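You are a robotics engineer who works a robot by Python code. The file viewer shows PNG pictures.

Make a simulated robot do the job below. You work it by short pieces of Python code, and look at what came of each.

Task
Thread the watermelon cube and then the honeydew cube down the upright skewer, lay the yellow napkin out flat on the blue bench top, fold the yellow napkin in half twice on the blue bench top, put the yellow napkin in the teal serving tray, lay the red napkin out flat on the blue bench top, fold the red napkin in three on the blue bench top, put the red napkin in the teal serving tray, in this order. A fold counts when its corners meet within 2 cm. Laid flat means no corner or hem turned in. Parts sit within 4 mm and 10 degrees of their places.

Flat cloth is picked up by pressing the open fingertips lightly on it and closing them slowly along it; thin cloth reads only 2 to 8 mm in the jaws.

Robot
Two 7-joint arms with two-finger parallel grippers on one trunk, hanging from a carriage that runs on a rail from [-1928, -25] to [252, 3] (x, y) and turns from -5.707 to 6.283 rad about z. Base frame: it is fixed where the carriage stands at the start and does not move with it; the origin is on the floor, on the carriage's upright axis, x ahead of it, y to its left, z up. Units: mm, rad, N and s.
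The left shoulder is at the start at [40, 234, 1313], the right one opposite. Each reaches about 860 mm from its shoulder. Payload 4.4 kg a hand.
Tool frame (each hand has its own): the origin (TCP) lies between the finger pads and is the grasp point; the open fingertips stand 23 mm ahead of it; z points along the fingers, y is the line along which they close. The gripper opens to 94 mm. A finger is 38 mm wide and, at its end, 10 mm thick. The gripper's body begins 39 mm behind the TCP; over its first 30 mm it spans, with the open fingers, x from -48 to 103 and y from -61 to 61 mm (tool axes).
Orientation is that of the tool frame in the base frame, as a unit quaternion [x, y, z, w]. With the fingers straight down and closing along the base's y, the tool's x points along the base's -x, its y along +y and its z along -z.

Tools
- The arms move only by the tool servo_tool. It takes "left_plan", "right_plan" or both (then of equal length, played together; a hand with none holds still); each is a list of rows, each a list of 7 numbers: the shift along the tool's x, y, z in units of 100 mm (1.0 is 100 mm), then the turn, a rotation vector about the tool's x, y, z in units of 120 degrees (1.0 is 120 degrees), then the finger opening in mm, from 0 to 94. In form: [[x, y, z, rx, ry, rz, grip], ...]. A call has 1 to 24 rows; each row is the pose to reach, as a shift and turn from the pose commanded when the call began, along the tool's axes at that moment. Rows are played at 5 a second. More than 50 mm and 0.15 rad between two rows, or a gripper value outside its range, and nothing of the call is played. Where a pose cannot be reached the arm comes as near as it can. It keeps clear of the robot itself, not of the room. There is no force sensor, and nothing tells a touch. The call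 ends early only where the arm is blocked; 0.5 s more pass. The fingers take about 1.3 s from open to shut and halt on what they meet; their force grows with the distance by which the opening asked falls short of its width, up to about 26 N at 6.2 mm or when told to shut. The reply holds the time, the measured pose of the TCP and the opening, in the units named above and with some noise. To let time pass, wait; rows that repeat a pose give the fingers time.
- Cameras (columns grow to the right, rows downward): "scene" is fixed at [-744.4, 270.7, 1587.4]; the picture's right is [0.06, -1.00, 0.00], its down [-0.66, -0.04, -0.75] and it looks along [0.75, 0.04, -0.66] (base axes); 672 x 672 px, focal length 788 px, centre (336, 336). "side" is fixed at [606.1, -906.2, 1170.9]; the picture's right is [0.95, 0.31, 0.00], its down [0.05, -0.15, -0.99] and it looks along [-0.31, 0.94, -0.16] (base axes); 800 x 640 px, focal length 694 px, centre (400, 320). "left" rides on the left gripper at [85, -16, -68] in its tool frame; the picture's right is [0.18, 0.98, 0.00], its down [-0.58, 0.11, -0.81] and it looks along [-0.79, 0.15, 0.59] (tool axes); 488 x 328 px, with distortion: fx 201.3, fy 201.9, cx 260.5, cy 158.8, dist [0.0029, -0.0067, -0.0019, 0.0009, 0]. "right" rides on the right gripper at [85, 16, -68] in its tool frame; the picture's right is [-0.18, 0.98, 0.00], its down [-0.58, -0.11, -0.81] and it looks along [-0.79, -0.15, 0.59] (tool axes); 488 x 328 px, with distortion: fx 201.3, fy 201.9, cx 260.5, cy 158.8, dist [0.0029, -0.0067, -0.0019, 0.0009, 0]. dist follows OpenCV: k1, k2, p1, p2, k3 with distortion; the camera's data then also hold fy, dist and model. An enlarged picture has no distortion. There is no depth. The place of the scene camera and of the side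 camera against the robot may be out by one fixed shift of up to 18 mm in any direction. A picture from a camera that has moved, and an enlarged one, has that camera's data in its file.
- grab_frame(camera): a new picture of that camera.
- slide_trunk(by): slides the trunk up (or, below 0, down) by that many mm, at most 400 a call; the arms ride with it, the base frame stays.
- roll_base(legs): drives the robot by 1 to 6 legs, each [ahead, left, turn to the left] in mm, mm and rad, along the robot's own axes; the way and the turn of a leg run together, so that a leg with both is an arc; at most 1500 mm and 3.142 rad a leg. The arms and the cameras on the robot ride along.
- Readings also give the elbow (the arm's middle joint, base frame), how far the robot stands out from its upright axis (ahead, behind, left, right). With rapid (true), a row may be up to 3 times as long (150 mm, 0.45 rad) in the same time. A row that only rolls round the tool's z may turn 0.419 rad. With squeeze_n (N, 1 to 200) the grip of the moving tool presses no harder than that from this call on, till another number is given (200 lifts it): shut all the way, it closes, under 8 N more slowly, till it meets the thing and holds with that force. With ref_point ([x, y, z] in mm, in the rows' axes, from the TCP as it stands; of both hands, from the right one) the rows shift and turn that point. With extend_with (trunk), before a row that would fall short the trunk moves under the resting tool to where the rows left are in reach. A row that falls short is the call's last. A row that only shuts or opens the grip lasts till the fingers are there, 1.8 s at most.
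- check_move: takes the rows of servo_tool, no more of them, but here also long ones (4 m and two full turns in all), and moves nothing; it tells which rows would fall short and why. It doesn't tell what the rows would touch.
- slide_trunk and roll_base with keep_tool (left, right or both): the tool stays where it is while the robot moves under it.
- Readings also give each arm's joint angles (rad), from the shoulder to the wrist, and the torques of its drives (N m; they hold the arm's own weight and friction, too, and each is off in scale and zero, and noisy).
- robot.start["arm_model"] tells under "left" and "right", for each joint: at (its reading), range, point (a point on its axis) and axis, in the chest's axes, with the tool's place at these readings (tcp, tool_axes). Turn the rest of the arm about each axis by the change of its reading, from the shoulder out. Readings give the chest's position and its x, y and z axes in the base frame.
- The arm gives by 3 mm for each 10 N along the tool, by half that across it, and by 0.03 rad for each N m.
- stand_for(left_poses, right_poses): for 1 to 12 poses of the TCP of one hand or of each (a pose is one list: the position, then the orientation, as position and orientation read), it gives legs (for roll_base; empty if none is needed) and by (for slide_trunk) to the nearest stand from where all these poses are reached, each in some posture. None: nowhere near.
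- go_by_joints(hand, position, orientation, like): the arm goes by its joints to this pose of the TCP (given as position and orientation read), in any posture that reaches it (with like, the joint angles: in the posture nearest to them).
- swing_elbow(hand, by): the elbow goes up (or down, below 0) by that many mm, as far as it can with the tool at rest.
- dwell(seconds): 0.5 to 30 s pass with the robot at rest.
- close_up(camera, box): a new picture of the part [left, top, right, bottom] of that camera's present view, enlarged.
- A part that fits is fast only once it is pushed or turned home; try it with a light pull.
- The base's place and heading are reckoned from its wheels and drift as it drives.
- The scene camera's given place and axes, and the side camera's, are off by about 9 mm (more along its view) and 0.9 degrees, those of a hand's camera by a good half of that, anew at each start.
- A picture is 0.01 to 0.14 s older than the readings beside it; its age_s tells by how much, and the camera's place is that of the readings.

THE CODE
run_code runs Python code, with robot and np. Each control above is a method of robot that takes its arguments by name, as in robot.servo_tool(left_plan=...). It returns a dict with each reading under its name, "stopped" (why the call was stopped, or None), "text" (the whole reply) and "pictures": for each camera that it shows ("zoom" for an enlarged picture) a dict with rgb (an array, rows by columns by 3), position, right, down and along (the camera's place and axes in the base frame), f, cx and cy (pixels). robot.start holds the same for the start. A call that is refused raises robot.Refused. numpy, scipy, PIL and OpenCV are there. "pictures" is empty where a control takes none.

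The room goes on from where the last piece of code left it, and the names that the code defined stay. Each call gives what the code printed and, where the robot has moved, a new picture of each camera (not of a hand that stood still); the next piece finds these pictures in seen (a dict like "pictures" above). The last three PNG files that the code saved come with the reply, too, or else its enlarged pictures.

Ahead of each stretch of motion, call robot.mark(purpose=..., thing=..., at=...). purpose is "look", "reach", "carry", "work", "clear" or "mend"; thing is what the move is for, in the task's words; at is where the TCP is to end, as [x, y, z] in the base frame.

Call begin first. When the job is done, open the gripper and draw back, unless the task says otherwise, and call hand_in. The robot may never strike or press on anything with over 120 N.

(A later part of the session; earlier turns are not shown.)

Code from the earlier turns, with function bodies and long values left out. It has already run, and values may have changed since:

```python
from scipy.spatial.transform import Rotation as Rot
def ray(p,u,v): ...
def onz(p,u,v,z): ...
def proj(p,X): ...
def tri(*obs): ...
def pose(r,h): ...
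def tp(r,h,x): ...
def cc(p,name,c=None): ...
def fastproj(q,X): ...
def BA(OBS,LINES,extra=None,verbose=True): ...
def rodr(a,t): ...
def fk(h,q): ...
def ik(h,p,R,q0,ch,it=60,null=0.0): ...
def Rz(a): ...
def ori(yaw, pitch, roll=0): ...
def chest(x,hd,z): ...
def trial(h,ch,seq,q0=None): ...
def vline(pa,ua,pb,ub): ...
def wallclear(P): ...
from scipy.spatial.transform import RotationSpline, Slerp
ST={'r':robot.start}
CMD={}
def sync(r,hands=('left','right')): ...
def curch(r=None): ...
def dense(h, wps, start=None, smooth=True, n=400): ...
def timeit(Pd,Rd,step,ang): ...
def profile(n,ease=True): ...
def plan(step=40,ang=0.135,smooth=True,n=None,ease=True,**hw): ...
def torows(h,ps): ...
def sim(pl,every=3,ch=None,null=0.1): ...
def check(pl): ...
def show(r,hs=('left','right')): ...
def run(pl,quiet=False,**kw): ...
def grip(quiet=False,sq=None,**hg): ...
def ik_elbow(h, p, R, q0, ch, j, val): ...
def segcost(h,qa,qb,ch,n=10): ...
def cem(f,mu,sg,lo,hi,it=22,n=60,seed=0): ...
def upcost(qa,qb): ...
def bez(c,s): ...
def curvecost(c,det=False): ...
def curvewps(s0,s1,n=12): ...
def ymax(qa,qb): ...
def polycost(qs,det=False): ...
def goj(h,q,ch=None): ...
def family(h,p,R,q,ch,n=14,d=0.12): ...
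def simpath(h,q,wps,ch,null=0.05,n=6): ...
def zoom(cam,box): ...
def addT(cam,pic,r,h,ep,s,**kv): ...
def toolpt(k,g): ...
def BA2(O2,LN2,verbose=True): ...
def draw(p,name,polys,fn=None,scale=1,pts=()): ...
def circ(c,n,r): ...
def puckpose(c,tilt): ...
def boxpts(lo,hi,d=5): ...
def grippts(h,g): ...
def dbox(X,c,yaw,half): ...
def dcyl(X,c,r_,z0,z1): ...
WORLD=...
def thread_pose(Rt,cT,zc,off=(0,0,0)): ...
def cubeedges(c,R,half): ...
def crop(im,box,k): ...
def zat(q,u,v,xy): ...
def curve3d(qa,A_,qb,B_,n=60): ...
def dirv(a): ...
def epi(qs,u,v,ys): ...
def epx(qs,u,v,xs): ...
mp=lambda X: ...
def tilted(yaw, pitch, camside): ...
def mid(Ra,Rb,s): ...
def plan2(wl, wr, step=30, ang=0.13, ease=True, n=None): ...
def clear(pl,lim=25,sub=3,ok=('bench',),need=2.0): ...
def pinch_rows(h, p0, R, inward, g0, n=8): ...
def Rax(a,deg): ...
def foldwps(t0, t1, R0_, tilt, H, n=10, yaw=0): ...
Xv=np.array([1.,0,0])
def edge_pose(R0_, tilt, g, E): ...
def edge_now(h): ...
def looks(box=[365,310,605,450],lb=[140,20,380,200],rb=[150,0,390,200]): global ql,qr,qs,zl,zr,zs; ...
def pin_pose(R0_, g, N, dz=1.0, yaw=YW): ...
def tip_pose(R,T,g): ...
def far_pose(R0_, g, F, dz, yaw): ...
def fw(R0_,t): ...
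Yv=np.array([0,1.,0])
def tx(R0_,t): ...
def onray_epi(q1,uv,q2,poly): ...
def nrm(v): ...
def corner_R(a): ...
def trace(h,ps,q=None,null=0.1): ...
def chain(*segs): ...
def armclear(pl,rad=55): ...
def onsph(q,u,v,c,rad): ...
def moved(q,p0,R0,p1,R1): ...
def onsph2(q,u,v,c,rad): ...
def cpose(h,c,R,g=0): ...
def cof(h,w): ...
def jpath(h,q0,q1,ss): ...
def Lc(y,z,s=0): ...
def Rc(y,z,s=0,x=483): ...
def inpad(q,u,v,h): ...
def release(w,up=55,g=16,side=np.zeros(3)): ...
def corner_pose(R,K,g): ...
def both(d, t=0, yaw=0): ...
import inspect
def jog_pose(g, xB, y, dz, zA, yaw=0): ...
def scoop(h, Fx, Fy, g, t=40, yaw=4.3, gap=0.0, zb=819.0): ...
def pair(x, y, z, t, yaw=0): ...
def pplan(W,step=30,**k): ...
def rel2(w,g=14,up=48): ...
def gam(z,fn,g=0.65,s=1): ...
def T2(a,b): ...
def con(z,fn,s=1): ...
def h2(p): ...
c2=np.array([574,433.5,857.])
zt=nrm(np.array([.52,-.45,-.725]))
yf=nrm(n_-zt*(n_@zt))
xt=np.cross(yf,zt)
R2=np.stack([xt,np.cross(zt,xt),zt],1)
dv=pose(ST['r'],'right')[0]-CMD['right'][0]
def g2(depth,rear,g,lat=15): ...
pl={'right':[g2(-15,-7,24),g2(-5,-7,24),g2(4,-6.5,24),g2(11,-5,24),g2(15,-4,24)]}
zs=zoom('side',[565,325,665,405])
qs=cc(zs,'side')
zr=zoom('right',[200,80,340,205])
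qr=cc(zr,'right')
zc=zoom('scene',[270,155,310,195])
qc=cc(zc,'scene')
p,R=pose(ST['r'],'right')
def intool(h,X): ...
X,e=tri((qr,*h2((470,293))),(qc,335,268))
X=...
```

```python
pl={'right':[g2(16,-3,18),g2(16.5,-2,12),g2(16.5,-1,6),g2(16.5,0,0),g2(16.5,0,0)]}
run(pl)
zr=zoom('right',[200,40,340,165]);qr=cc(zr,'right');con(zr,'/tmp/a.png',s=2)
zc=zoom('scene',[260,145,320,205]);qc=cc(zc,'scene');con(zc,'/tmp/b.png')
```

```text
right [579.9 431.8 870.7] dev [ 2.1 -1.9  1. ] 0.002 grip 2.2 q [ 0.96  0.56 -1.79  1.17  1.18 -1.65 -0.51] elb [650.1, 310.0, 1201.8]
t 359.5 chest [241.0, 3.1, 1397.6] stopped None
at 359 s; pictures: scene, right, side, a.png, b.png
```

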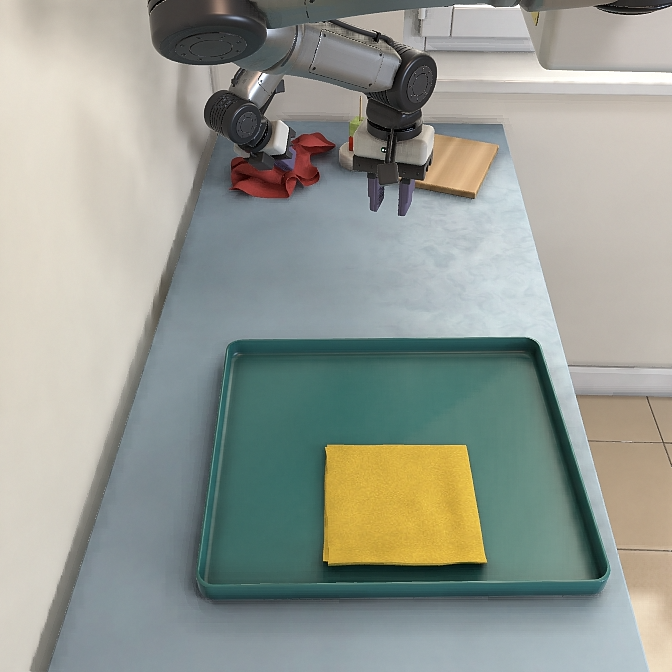

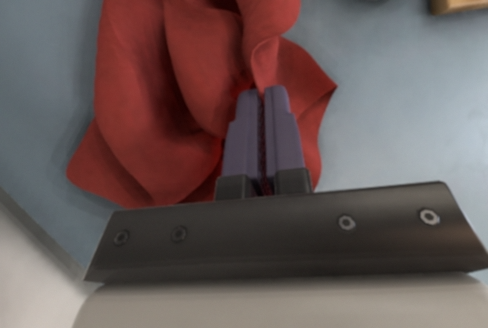

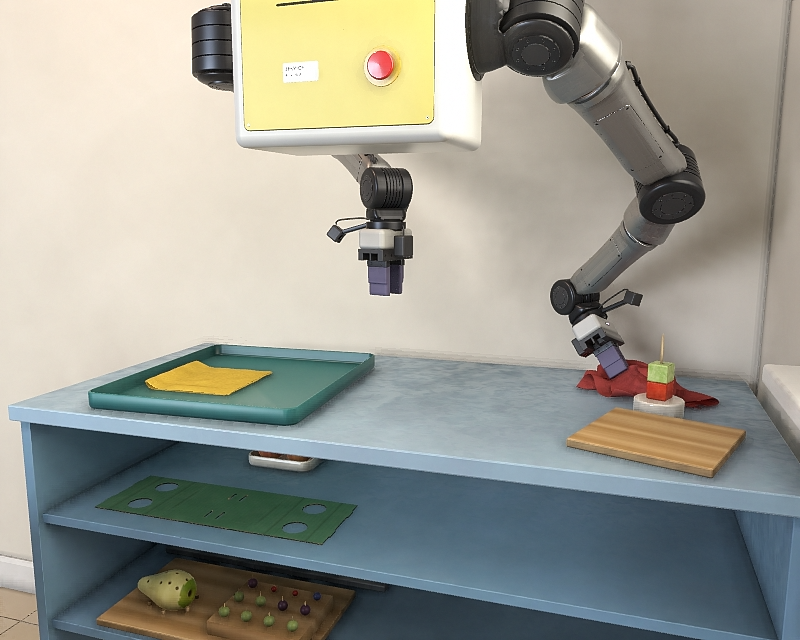

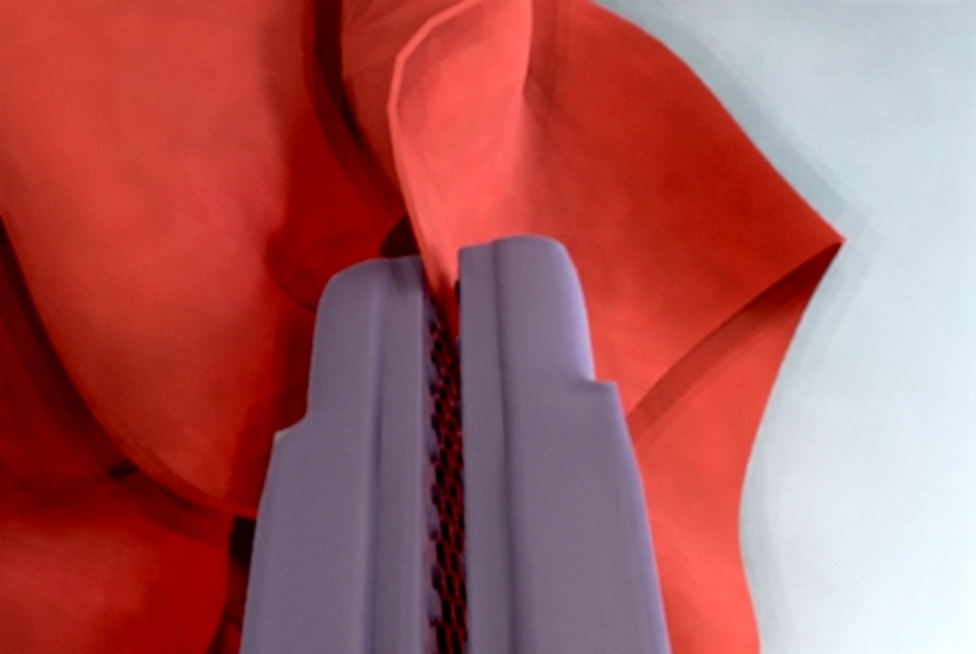

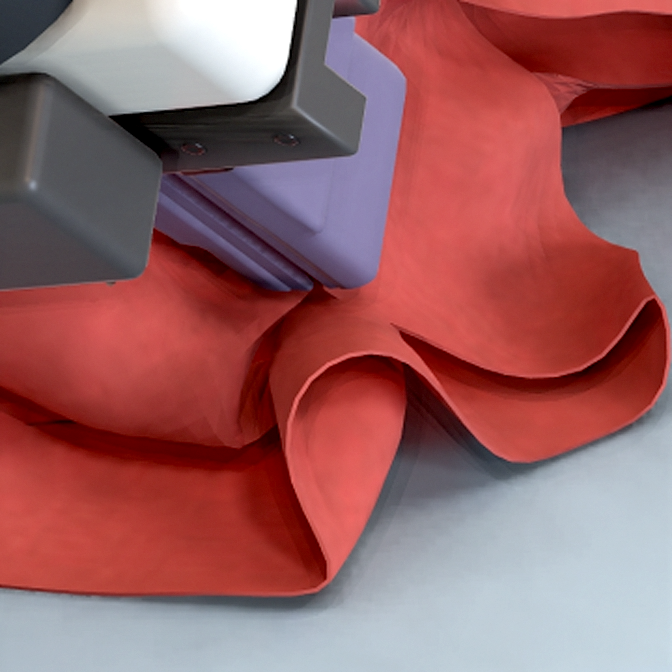

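```python
p,R=CMD['right']
pl=plan(step=26,ang=0.13,right=[(p+[-4,-2,30],R,0),([598,428,968],ori(-22,88),0)])
clear(pl);armclear(pl)
robot.mark(purpose='work',thing='red napkin',at=[598,428,968])
run(pl)
zs=zoom('side',[560,300,720,428]);qs=cc(zs,'side');gam(zs,'/tmp/a.png')
zc=zoom('scene',[220,105,340,205]);qc=cc(zc,'scene');gam(zc,'/tmp/b.png')
zr=zoom('right',[60,40,260,174]);qr=cc(zr,'right');con(zr,'/tmp/c.png',s=2)
```

```text
right clearances {'bench': (23.1, 1)}
right margin 0.32 err 0.0 dq 0.13 end [ 0.99  1.06 -1.59  1.8   1.13 -1.16 -0.35] forearm {'wally': (41, 0), 'wallx': (15, 8)}
right [599.9 427.  968.1] dev [ 1.9 -1.   0.1] 0.002 grip 2.2 q [ 0.99  1.06 -1.59  1.8   1.13 -1.16 -0.35] elb [787.9, 213.4, 1278.9]
t 361.7 chest [241.1, 3.0, 1395.2] stopped None
at 362 s; pictures: scene, right, side, a.png, b.png, c.png
```

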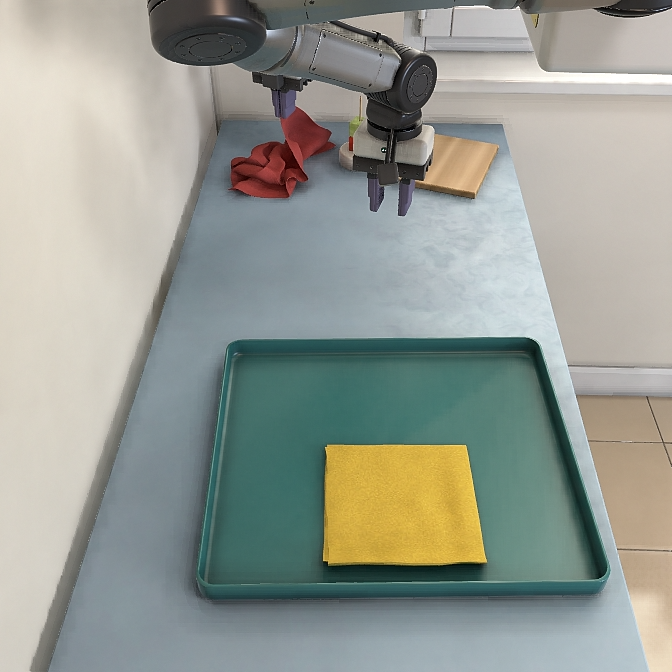

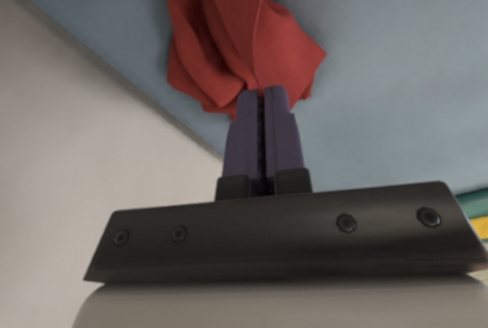

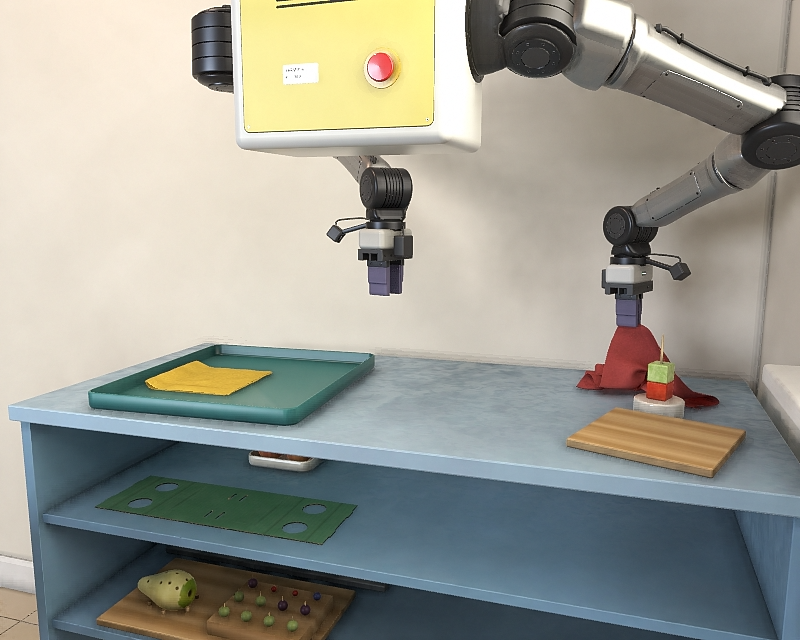

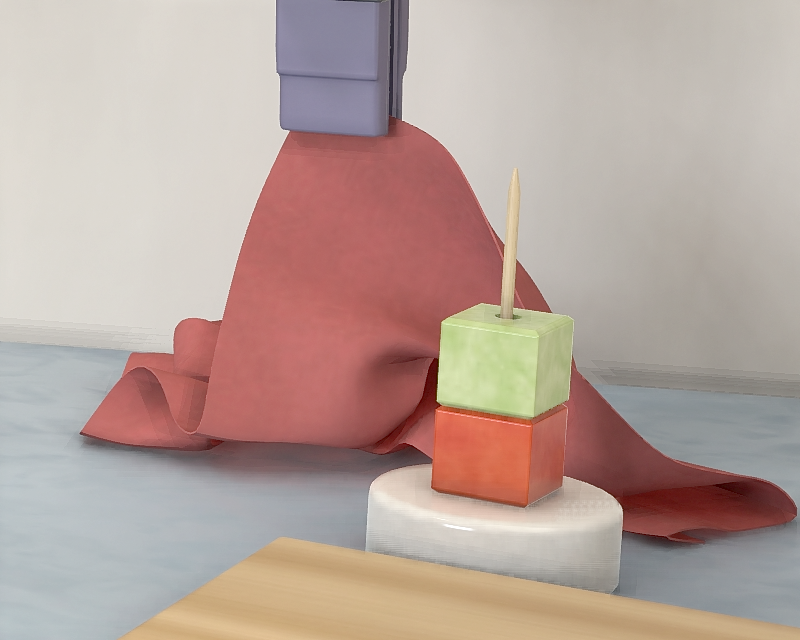

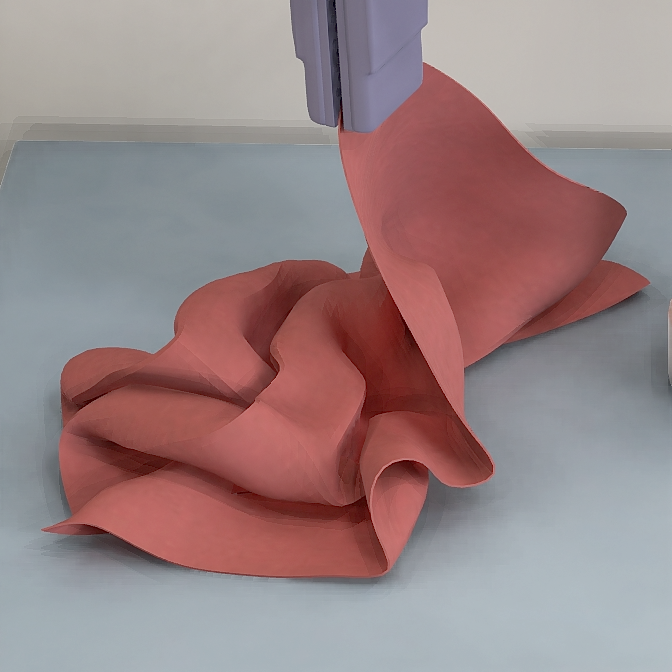

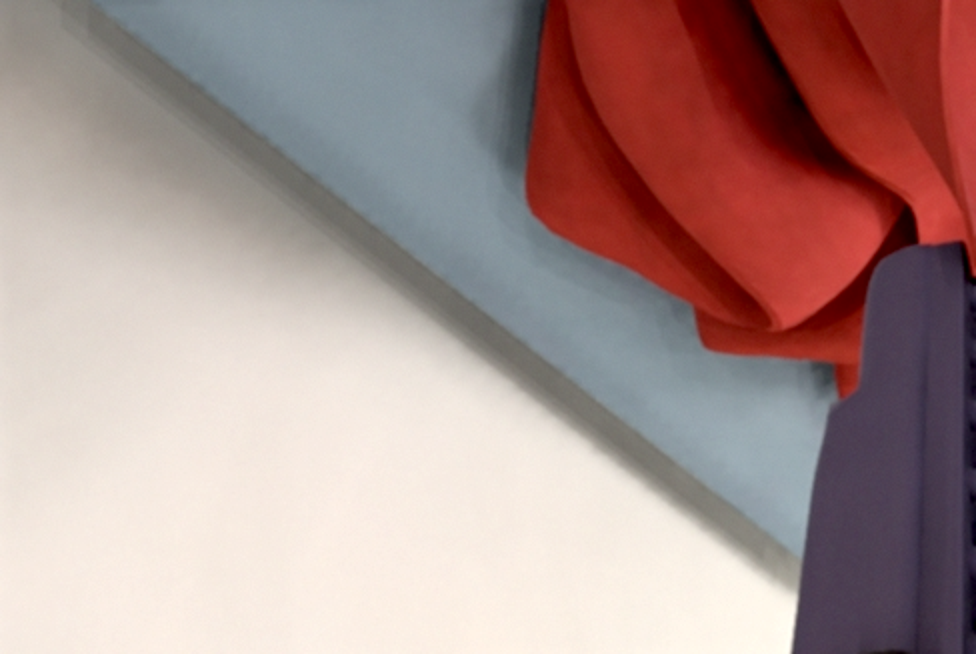

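```python
def scoop2(F,hd,t,g,cam=1,lean=0):
    # F: middle of the lower pad's tip edge; fingers head hd, t from upright; cam=+1: camera to the left of the heading
    R=Rz(hd)@Rax(Xv,lean)@Rax(Yv,-t)@ori(90*cam,90);e=R[:,1]*np.sign(R[2,1])
    return np.array(F,float)+e*g/2-23*R[:,2],R,g
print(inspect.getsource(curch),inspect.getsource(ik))
print([round(float(WORLD['wally'](np.array([[x,590,950.]])).min()),1) for x in (200,400,600)],[round(float(WORLD['wallx'](np.array([[840,y,1250.]])).min()),1) for y in (0,200,400)])
cp,cR=curch()
def chturn(deg,dx=0,dz=0):
    b=np.array([243.1,1.6,0]);return (b+Rz(deg)@(cp-b)+[dx,0,dz],Rz(deg)@cR)
q0=np.array(ST['r']['left_joint angles'])
for deg in (0,-10,-15,-20):
  for hd,t in ((20,40),(25,50),(0,40)):
    w=scoop2((527,515,826),hd,t,20)
    q=q0.copy()
    for s in np.linspace(0,1,12)[1:]:
        q,e,mg,el=ik('left',CMD['left'][0]*(1-s)+s*w[0],Slerp([0,1],Rot.from_matrix([CMD['left'][1],w[1]]))(s).as_matrix(),q,chturn(deg),it=20)
    X=grippts('left',20)@w[1].T+w[0]
    print(deg,hd,t,round(e,1),round(mg,2),np.round(q,2),np.round(el),round(WORLD['wally'](X).min()))
```

```text
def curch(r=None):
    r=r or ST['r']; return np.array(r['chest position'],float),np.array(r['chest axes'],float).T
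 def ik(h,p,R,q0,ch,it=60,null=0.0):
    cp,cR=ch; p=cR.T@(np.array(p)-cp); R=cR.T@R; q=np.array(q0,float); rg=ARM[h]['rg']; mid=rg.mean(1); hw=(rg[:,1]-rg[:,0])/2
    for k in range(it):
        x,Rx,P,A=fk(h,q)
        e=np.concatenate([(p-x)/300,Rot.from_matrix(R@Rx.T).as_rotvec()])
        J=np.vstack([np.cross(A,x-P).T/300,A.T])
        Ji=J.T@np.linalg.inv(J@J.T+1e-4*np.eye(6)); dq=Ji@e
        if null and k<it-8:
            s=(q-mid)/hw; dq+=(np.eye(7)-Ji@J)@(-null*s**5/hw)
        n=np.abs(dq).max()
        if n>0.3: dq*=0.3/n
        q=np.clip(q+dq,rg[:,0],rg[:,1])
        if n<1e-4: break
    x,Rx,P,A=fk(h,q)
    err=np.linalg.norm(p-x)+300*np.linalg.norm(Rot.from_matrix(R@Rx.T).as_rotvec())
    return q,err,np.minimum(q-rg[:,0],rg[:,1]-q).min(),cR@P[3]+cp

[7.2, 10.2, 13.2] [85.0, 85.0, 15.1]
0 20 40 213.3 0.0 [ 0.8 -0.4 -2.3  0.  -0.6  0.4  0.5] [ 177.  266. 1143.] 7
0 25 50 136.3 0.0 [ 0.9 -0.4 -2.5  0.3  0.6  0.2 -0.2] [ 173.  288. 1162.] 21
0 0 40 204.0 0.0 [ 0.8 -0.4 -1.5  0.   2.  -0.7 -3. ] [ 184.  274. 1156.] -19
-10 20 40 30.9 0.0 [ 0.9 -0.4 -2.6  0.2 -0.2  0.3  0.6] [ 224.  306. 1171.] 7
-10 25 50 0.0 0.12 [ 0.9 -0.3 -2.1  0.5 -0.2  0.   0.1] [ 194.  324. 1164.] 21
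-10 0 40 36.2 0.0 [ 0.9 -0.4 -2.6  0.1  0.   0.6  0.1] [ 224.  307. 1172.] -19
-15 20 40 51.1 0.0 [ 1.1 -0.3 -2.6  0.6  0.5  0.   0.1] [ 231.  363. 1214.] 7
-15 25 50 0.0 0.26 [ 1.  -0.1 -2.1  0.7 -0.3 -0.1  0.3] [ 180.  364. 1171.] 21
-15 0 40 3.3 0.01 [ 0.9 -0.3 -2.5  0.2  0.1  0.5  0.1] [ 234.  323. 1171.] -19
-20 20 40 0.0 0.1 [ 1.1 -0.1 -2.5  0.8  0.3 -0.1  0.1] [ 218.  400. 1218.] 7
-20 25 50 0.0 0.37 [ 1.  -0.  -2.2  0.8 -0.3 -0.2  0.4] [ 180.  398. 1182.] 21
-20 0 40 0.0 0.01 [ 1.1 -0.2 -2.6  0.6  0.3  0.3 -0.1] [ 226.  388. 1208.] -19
at 362 s; pictures: none, as the robot has not moved
```

```python
pl=plan(step=38,ang=0.13,right=[([545,450,1075],ori(-22,96),0),([455,458,1225],ori(-20,108),0),([385,448,1362],ori(-20,120),0)],
        left=[([170,265,1025],ori(185,112),30),([160,290,1010],ori(205,140),36)])
print(len(pl['right']));clear(pl);armclear(pl);sim(pl,every=3);check(pl)
```

```text
14
right clearances {}
left clearances {}
right margin 0.37 err 0.0 dq 0.05 end [ 1.54  0.88 -1.19  2.14  1.72 -1.36  0.05] forearm {'wallx': (11, 3)}
left margin 0.14 err 0.0 dq 0.09 end [ 0.7   0.91 -1.69  2.31  0.08 -0.63  0.72] forearm {}
right 14 rows
  2 [ 559.5  446.4 1047.4] e0.0 m0.58 [ 1.08  1.08 -1.5   1.93  1.24 -1.25 -0.31] [ 792.1  220.6 1300.8]
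  5 [ 507.   455.  1139.2] e0.0 m0.46 [ 1.2   1.06 -1.4   2.05  1.38 -1.33 -0.23] [ 788.3  237.  1323.5]
  8 [ 452.2  458.  1230. ] e0.0 m0.40 [ 1.33  0.99 -1.31  2.12  1.53 -1.37 -0.13] [ 774.   264.8 1348.5]
  11 [ 403.3  452.4 1324. ] e0.0 m0.37 [ 1.47  0.91 -1.22  2.14  1.67 -1.37  0.  ] [ 755.9  291.1 1381.6]
  13 [ 385.  448. 1362.] e0.0 m0.38 [ 1.54  0.88 -1.19  2.14  1.72 -1.36  0.05] [ 747.3  300.9 1398.4]
left 14 rows
  2 [ 179.8  251.2 1029.6] e0.0 m0.15 [ 1.4   0.4  -2.21  2.36  0.83 -1.08  0.5 ] [-112.6  392.7 1317.8]
  5 [ 170.8  263.6 1025.5] e0.0 m0.14 [ 1.25  0.61 -2.09  2.37  0.68 -0.99  0.5 ] [-184.1  347.2 1279.7]
  8 [ 164.9  275.1 1020.2] e0.0 m0.15 [ 1.06  0.78 -1.95  2.37  0.46 -0.87  0.55] [-233.   291.2 1243.6]
  11 [ 160.8  285.9 1013.2] e0.0 m0.18 [ 0.82  0.88 -1.78  2.33  0.19 -0.7   0.66] [-261.3  233.8 1212. ]
  13 [ 160.  290. 1010.] e0.0 m0.20 [ 0.7   0.91 -1.69  2.31  0.08 -0.63  0.72] [-267.3  209.6 1198.1]
every row is in reach
at 362 s; pictures: scene, side
```

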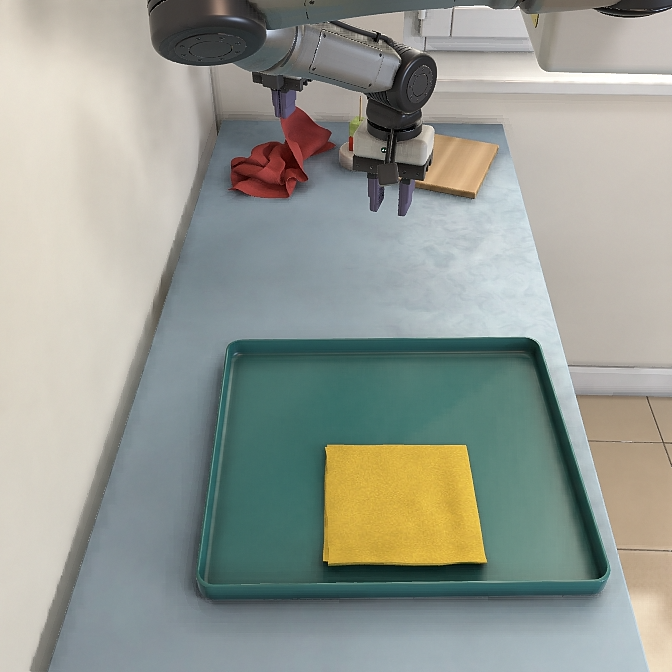

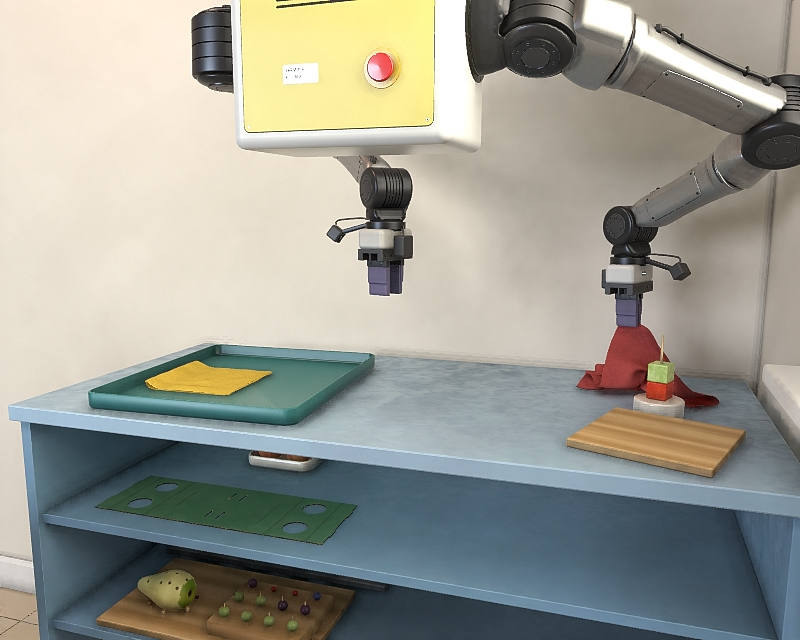

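```python
print(ST['r']['stands out'],ST['r']['robot x, y, heading'])
pl=plan(step=38,ang=0.13,right=[([535,448,1040],ori(-22,88),0),([445,460,1170],ori(-20,97),0),([400,455,1290],ori(-20,112),0),([385,448,1362],ori(-20,120),0)],
        left=[([170,265,1025],ori(185,112),30),([160,290,1010],ori(205,140),36)])
clear(pl);armclear(pl);sim({'right':pl['right']},every=1)
```

```text
[488.0, 94.0, 358.0, 618.0] [243.5, 1.6, 1.563]
right clearances {}
left clearances {}
right margin 0.38 err 0.0 dq 0.07 end [ 1.54  0.88 -1.19  2.14  1.72 -1.36  0.05] forearm {'wallx': (18, 0)}
left margin 0.14 err 0.0 dq 0.09 end [ 0.7   0.91 -1.69  2.31  0.08 -0.63  0.72] forearm {}
right 14 rows
  0 [584.8 432.9 982. ] e0.0 m0.69 [ 1.01  1.04 -1.58  1.83  1.14 -1.21 -0.32] [ 785.3  220.5 1280.3]
  1 [ 561.4  441.1 1008.1] e0.0 m0.64 [ 1.05  1.02 -1.56  1.87  1.16 -1.28 -0.27] [ 779.1  232.9 1284. ]
  2 [ 538.7  447.3 1035.3] e0.0 m0.60 [ 1.09  0.99 -1.54  1.91  1.19 -1.35 -0.23] [ 772.4  245.8 1289. ]
  3 [ 516.6  451.4 1063.4] e0.0 m0.56 [ 1.13  0.97 -1.51  1.95  1.22 -1.39 -0.19] [ 767.8  255.5 1295.5]
  4 [ 494.7  455.  1091.8] e0.0 m0.53 [ 1.17  0.94 -1.49  1.99  1.27 -1.42 -0.16] [ 762.5  265.7 1302.8]
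  5 [ 473.8  457.9 1121. ] e0.0 m0.50 [ 1.22  0.92 -1.46  2.02  1.31 -1.44 -0.12] [ 756.6  276.3 1311.4]
  6 [ 454.8  459.7 1151.5] e0.0 m0.47 [ 1.27  0.9  -1.44  2.04  1.36 -1.46 -0.09] [ 750.8  286.4 1321.8]
  7 [ 438.5  459.9 1183.6] e0.0 m0.44 [ 1.31  0.88 -1.4   2.07  1.42 -1.46 -0.06] [ 747.7  293.  1333.5]
  8 [ 424.3  458.9 1216.7] e0.0 m0.42 [ 1.35  0.88 -1.37  2.09  1.48 -1.44 -0.04] [ 747.3  295.9 1345.1]
  9 [ 411.9  457.3 1250.5] e0.0 m0.40 [ 1.4   0.88 -1.32  2.12  1.54 -1.42 -0.01] [ 747.1  298.2 1357.2]
  10 [ 401.4  455.3 1284.9] e0.0 m0.38 [ 1.44  0.88 -1.28  2.13  1.59 -1.4   0.01] [ 747.1  299.8 1369.4]
  11 [ 392.8  452.6 1319.8] e0.0 m0.38 [ 1.48  0.88 -1.24  2.14  1.65 -1.38  0.03] [ 746.9  300.9 1382.1]
  12 [ 387.3  449.6 1347.9] e0.0 m0.38 [ 1.52  0.88 -1.21  2.14  1.7  -1.37  0.05] [ 747.   301.1 1392.6]
  13 [ 385.  448. 1362.] e0.0 m0.38 [ 1.54  0.88 -1.19  2.14  1.72 -1.36  0.05] [ 747.3  300.8 1398.5]
at 362 s; pictures: none, as the robot has not moved
```

```python
robot.mark(purpose='work',thing='red napkin',at=[385,448,1362])
run(pl)
zs=zoom('side',[380,90,680,430]);qs=cc(zs,'side');gam(zs,'/tmp/a.png',g=0.8)
zc=zoom('scene',[180,0,420,260]);qc=cc(zc,'scene');gam(zc,'/tmp/b.png',g=0.8)
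```

```text
right [ 388.4  445.  1362.7] dev [ 3.4 -3.   0.7] 0.005 grip 2.2 q [ 1.48  0.87 -1.12  2.15  1.7  -1.4   0.06] elb [745.7, 303.0, 1383.6]
left [ 160.6  290.4 1010.4] dev [0.6 0.4 0.4] 0.003 grip 35.9 q [ 0.88  0.88 -1.9   2.31 -0.07 -0.63  0.95] elb [-258.0, 243.7, 1222.6]
t 365.3 chest [240.2, 3.3, 1396.5] stopped None
at 366 s; pictures: scene, right, left, side, a.png, b.png
```

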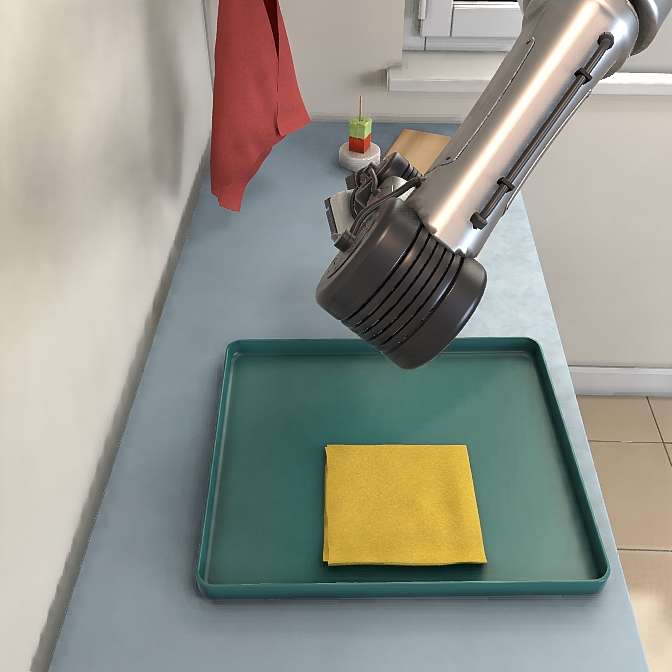

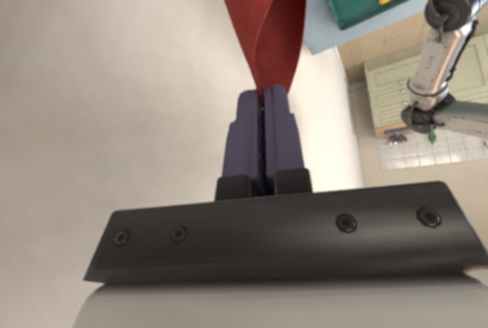

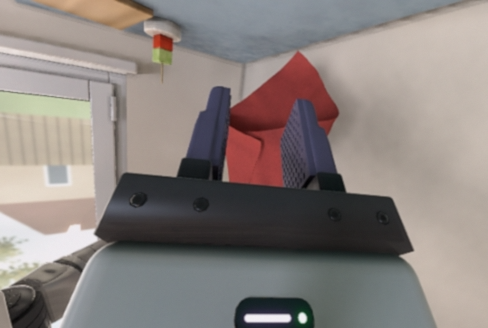

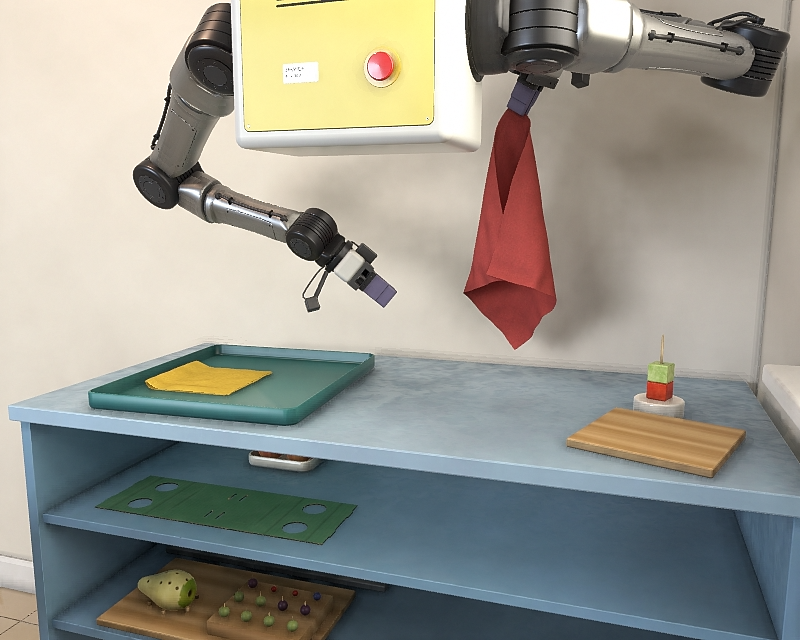

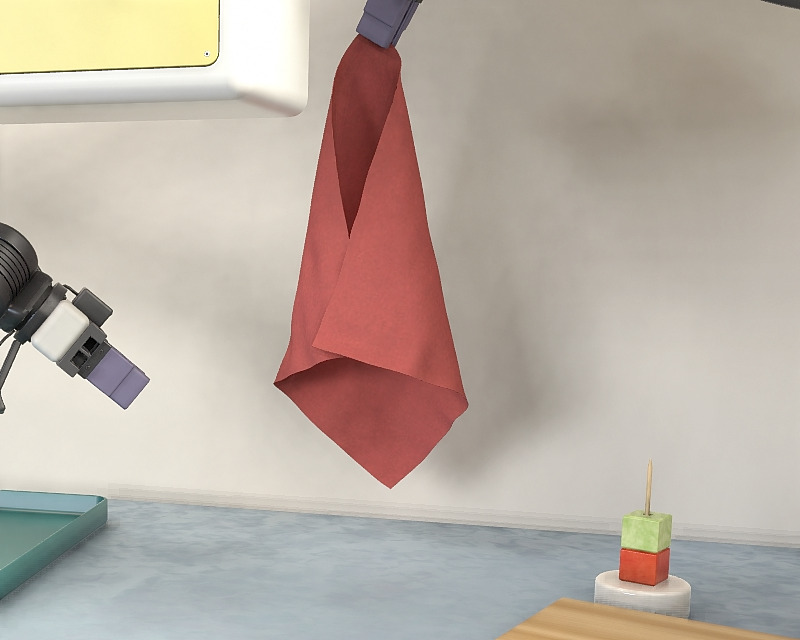

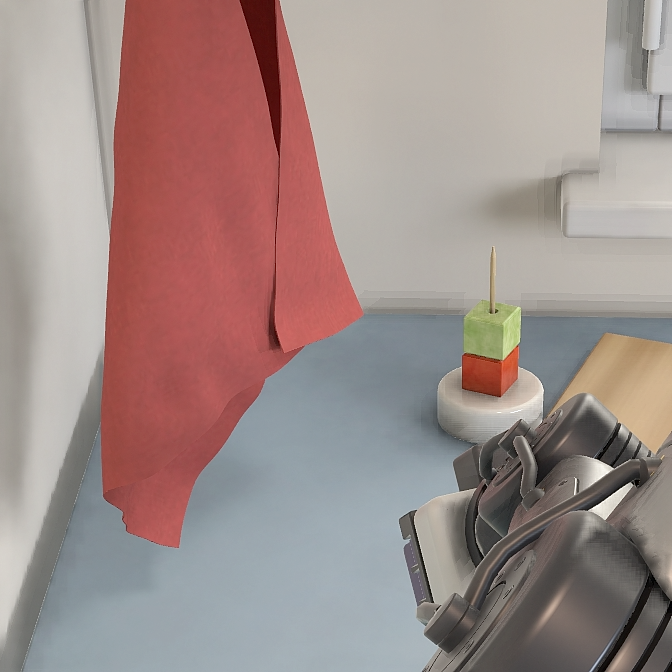

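```python
zl=zoom('left',[195,45,365,190]);ql=cc(zl,'left');con(zl,'/tmp/a.png',s=2)
zs=zoom('side',[450,230,580,355]);qs=cc(zs,'side');con(zs,'/tmp/b.png')
zc=zoom('scene',[205,70,325,220]);qc=cc(zc,'scene');con(zc,'/tmp/c.png')
```

```text
at 370 s; pictures: a.png, b.png, c.png
```

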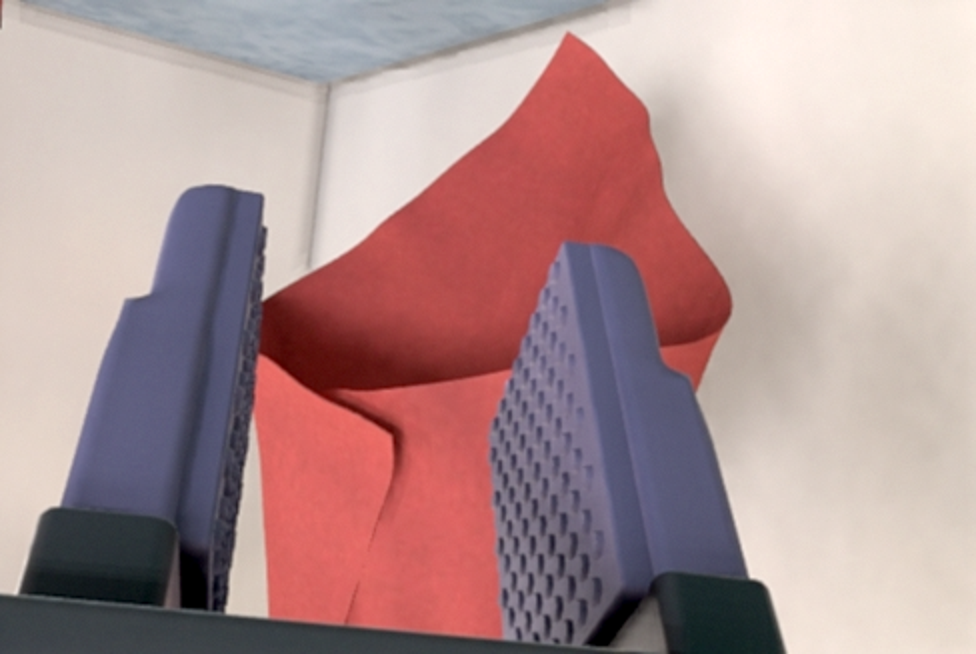

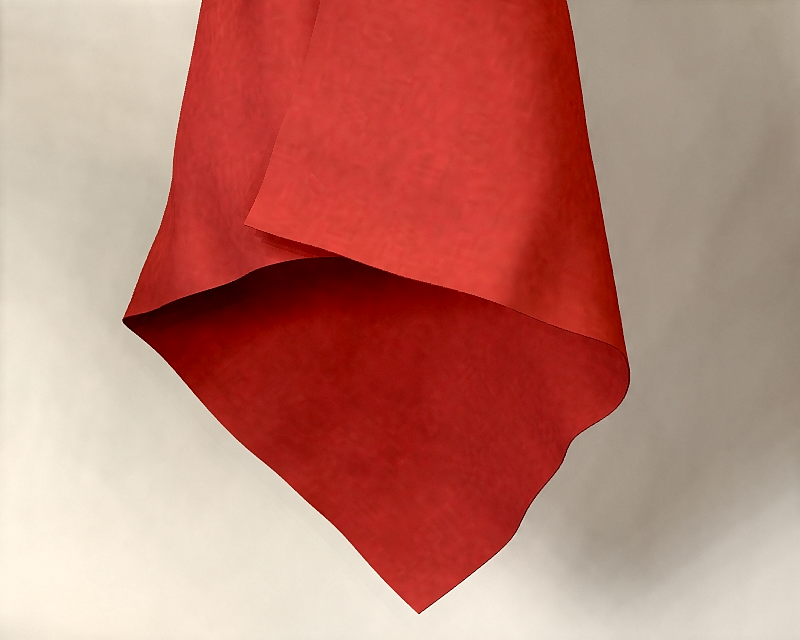

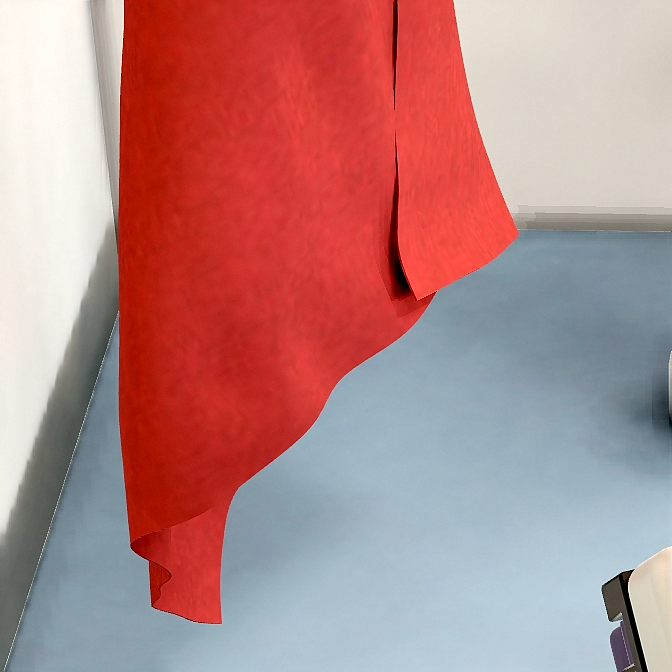

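```python
c3,e=tri((qs,245,224),(qc,416,300),(ql,*h2((393,435))));print('c3',c3,e)
print('c4',tri((qs,419,613),(qc,222,624),(ql,*h2((569,32)))))
print('left bend',tri((qs,123,320),(qc,131,545),(ql,*h2((732,310)))))
print('hem 3-4');A34=curve3d(qs,[(290,240),(340,258),(400,277),(480,297),(560,326),(620,350)],qc,[(416,300),(440,290),(470,273),(495,257),(518,235),(505,215)])
print('by left');curve3d(qs,[(290,240),(340,258),(400,277),(480,297)],ql,[h2(p) for p in [(393,435),(360,415),(325,395),(290,373),(260,352)]])
print('hem 3-2');A32=curve3d(qs,[(258,197),(270,160),(290,95),(322,0)],qc,[(416,300),(404,275),(398,245),(398,200),(396,120),(398,0)])
print('inner rim');IR=curve3d(qs,[(170,302),(220,287),(260,270),(300,261),(340,258)],qc,[(131,545),(170,528),(235,487),(290,447),(320,420),(340,382),(400,340),(425,315),(438,292)])
```

```text
c3 [ 334.2  399.2 1035.2] [1.  1.2 1.6]
c4 (array([388.5, 487.8, 873. ]), array([0.9, 1.5, 1.8]))
left bend (array([268.2, 487. , 980.8]), array([6.4, 3.9, 7.1]))
hem 3-4
(290, 240) [445.3 287. ] [ 352.   392.5 1031.1] 0.1
(340, 258) [466.8 274.8] [ 371.9  387.2 1025.7] 0.0
(400, 277) [491.9 259. ] [ 395.3  380.8 1020.1] 0.1
(480, 297) [517.1 233.7] [ 425.6  374.5 1014.8] 0.1
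(560, 326) [510.4 223.3] [ 454.   379.4 1004.9] 0.1
(620, 350) [507.7 219.1] [475.1 382.4 996.6] 0.1
by left
(290, 240) [180.3 207.6] [ 351.8  393.9 1030.9] 0.1
(340, 258) [159.6 195.6] [ 372.1  386.5 1025.7] 0.0
(400, 277) [140.6 183.4] [ 395.4  380.8 1020.2] 0.0
(480, 297) [129.8 175.8] [ 424.1  383.2 1015.6] 1.9
hem 3-2
(258, 197) [402.4 266.9] [ 337.   404.8 1045.6] 0.1
(270, 160) [398.  221.1] [ 341.1  406.  1059.7] 0.0
(290, 95) [396.6 143.9] [ 347.9  406.  1083.8] 0.4
(322, 0) [397.7  20.6] [ 359.4  405.  1119.8] 0.2
inner rim
(170, 302) [288.6 448. ] [ 295.8  440.5 1000.4] 0.0
(220, 287) [332.4 396.4] [ 318.   428.2 1008.1] 0.4
(260, 270) [399.9 340.1] [ 338.1  407.  1018.1] 0.2
(300, 261) [431.2 304. ] [ 355.   397.9 1023. ] 0.1
(340, 258) [438. 292.] [ 369.1  397.3 1022.7] 2.1
at 370 s; pictures: none, as the robot has not moved
```

```python
def lgrip(depth,rear,g,hd=8,pitch=163,lat=4,c=None):
    # rear: place of the far pad behind the corner; lat: how far the finger's middle stands above the corner
    R=ori(180+hd,pitch);e=R[:,1]*np.sign(R[1,1]);c=c3 if c is None else c
    return c+R[:,2]*(depth-23)-R[:,0]*lat+e*(rear-g/2),R,g
for hd,pt in ((8,163),(8,155),(15,163),(0,163)):
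    pl=plan(step=35,left=[lgrip(-90,-10,30,hd,pt-6),lgrip(-35,5,26,hd,pt),lgrip(14,5,26,hd,pt)])
    m,e,dq,Q=trace('left',pl['left']);print(hd,pt,m,e,dq,np.round(Q[-1],2),np.round(Q[:,4:].T,1))
# right hand: spread and lay with the camera inward
def rl(hd,t): return Rz(hd)@Rax(Yv,-t)@ori(90,90)
seq=[([410,445,1330],ori(-70,112),0),([450,440,1270],ori(-120,102),0),([490,430,1195],ori(-160,92),0),([490,340,1130],rl(108,8),0),([490,220,990],rl(115,25),0),([495,100,852],rl(120,42),0)]
pl=plan(step=35,right=seq);sim(pl,every=3,null=0.3)
```

```text
8 163 0.2 0.0 0.13 [ 0.9  0.5 -1.7  1.8  0.1 -0.1  0.8] [[-0.   0.1  0.1  0.2  0.2  0.1  0.1  0.1  0.1]
 [-0.6 -0.5 -0.4 -0.3 -0.2 -0.1 -0.1 -0.1 -0.1]
 [ 0.9  0.9  0.9  0.8  0.8  0.8  0.8  0.8  0.8]]
8 155 0.17 0.0 0.12 [ 1.   0.5 -1.8  1.9  0.3 -0.2  0.7] [[-0.   0.1  0.2  0.3  0.4  0.3  0.3  0.3  0.3]
 [-0.6 -0.6 -0.5 -0.4 -0.3 -0.2 -0.2 -0.2 -0.2]
 [ 0.9  0.9  0.8  0.8  0.7  0.7  0.7  0.7  0.7]]
15 163 0.18 0.0 0.11 [ 0.8  0.5 -1.6  1.9 -0.  -0.2  0.9] [[-0.   0.   0.   0.   0.  -0.  -0.  -0.  -0. ]
 [-0.6 -0.6 -0.5 -0.4 -0.3 -0.3 -0.2 -0.2 -0.2]
 [ 0.9  0.9  0.9  0.9  0.9  0.9  0.9  0.9  0.9]]
0 163 0.2 0.0 0.17 [ 1.1  0.4 -1.9  1.8  0.2  0.1  0.7] [[-0.   0.1  0.2  0.3  0.3  0.3  0.2  0.2  0.2]
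 [-0.6 -0.5 -0.3 -0.1  0.   0.1  0.1  0.1  0.1]
 [ 0.9  0.8  0.8  0.8  0.8  0.7  0.7  0.7  0.7]]
right 34 rows
  2 [ 393.   447.1 1352.6] e0.0 m0.31 [ 1.59  0.89 -1.27  2.2   1.59 -1.39  0.44] [ 749.   298.  1410.8]
  5 [ 405.   445.6 1336.8] e0.0 m0.27 [ 1.69  0.88 -1.42  2.25  1.48 -1.45  0.88] [ 746.2  298.8 1433.1]
  8 [ 419.7  443.9 1316.5] e0.0 m0.26 [ 1.77  0.86 -1.56  2.25  1.45 -1.5   1.29] [ 741.3  301.  1449.7]
  11 [ 438.   441.7 1289.2] e0.0 m0.28 [ 1.8   0.86 -1.68  2.23  1.47 -1.53  1.65] [ 739.7  301.4 1455. ]
  14 [ 459.6  438.8 1256.6] e0.0 m0.32 [ 1.78  0.88 -1.76  2.2   1.5  -1.53  1.98] [ 746.3  296.4 1446.2]
  17 [ 486.1  434.  1215.9] e0.0 m0.35 [ 1.69  0.96 -1.78  2.17  1.5  -1.48  2.26] [ 765.1  278.9 1419.1]
  20 [ 490.   382.7 1158.8] e0.0 m0.18 [ 1.5   1.07 -1.75  2.33  1.3  -1.38  2.53] [ 789.7  245.5 1375.5]
  23 [ 490.   304.  1093.2] e15.3 m0.00 [ 1.11  1.19 -1.69  2.51  0.82 -1.3   2.66] [ 812.   187.8 1318.4]
  24 [ 490.   281.9 1066.9] e30.0 m0.00 [ 0.93  1.21 -1.66  2.51  0.62 -1.26  2.67] [ 816.   165.2 1299.1]
  25 [ 490.   260.5 1040. ] e27.2 m0.00 [ 0.74  1.23 -1.62  2.51  0.41 -1.2   2.68] [ 818.2  142.1 1281.6]
  26 [ 490.   239.2 1013.1] e8.2 m0.00 [ 0.55  1.23 -1.58  2.51  0.21 -1.14  2.69] [ 818.7  118.6 1266. ]
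  29 [491.  172.2 934.8] e0.0 m0.17 [-0.02  1.19 -1.35  2.34 -0.37 -0.89  2.81] [ 811.6   42.  1229.7]
  32 [494.4 109.  862.3] e0.0 m0.01 [-0.57  1.01 -0.93  2.05 -0.92 -0.57  3.  ] [ 778.6  -62.8 1201.3]
  33 [495. 100. 852.] e0.0 m0.02 [-0.7   0.93 -0.76  2.   -0.99 -0.46  2.98] [ 761.7  -98.2 1197.9]
at 370 s; pictures: none, as the robot has not moved
```

```python
HD,PT=11,158
pl=plan(step=32,left=[lgrip(-95,-12,30,HD+4,PT-8),lgrip(-30,5,26,HD,PT)])
clear(pl);armclear(pl)
robot.mark(purpose='reach',thing='red napkin',at=list(map(float,lgrip(14,5,26,HD,PT)[0])))
run(pl)
robot.dwell(seconds=0.5) if 0 else None
zl=zoom('left',[190,30,340,165]);ql=cc(zl,'left');con(zl,'/tmp/a.png',s=2)
zs=zoom('side',[430,230,550,326]);qs=cc(zs,'side');con(zs,'/tmp/b.png')
zc=zoom('scene',[245,90,325,170]);qc=cc(zc,'scene');con(zc,'/tmp/c.png')
print(fastproj(ql,c3)*2,fastproj(qs,c3),fastproj(qc,c3))
```

```text
left clearances {}
left margin 0.15 err 0.0 dq 0.12 end [ 0.99  0.58 -1.75  1.99  0.17 -0.22  0.78] forearm {}
left [ 288.9  382.7 1059.3] dev [-0.1  0.4  0.6] 0.003 grip 25.7 q [ 1.01  0.58 -1.78  1.99  0.07 -0.22  0.89] elb [-167.5, 326.5, 1217.8]
t 372.2 chest [240.7, 3.2, 1399.3] stopped None
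[522.2 280.3] [367.3 294.3] [325.  394.3]
at 372 s; pictures: scene, left, side, a.png, b.png, c.png
```

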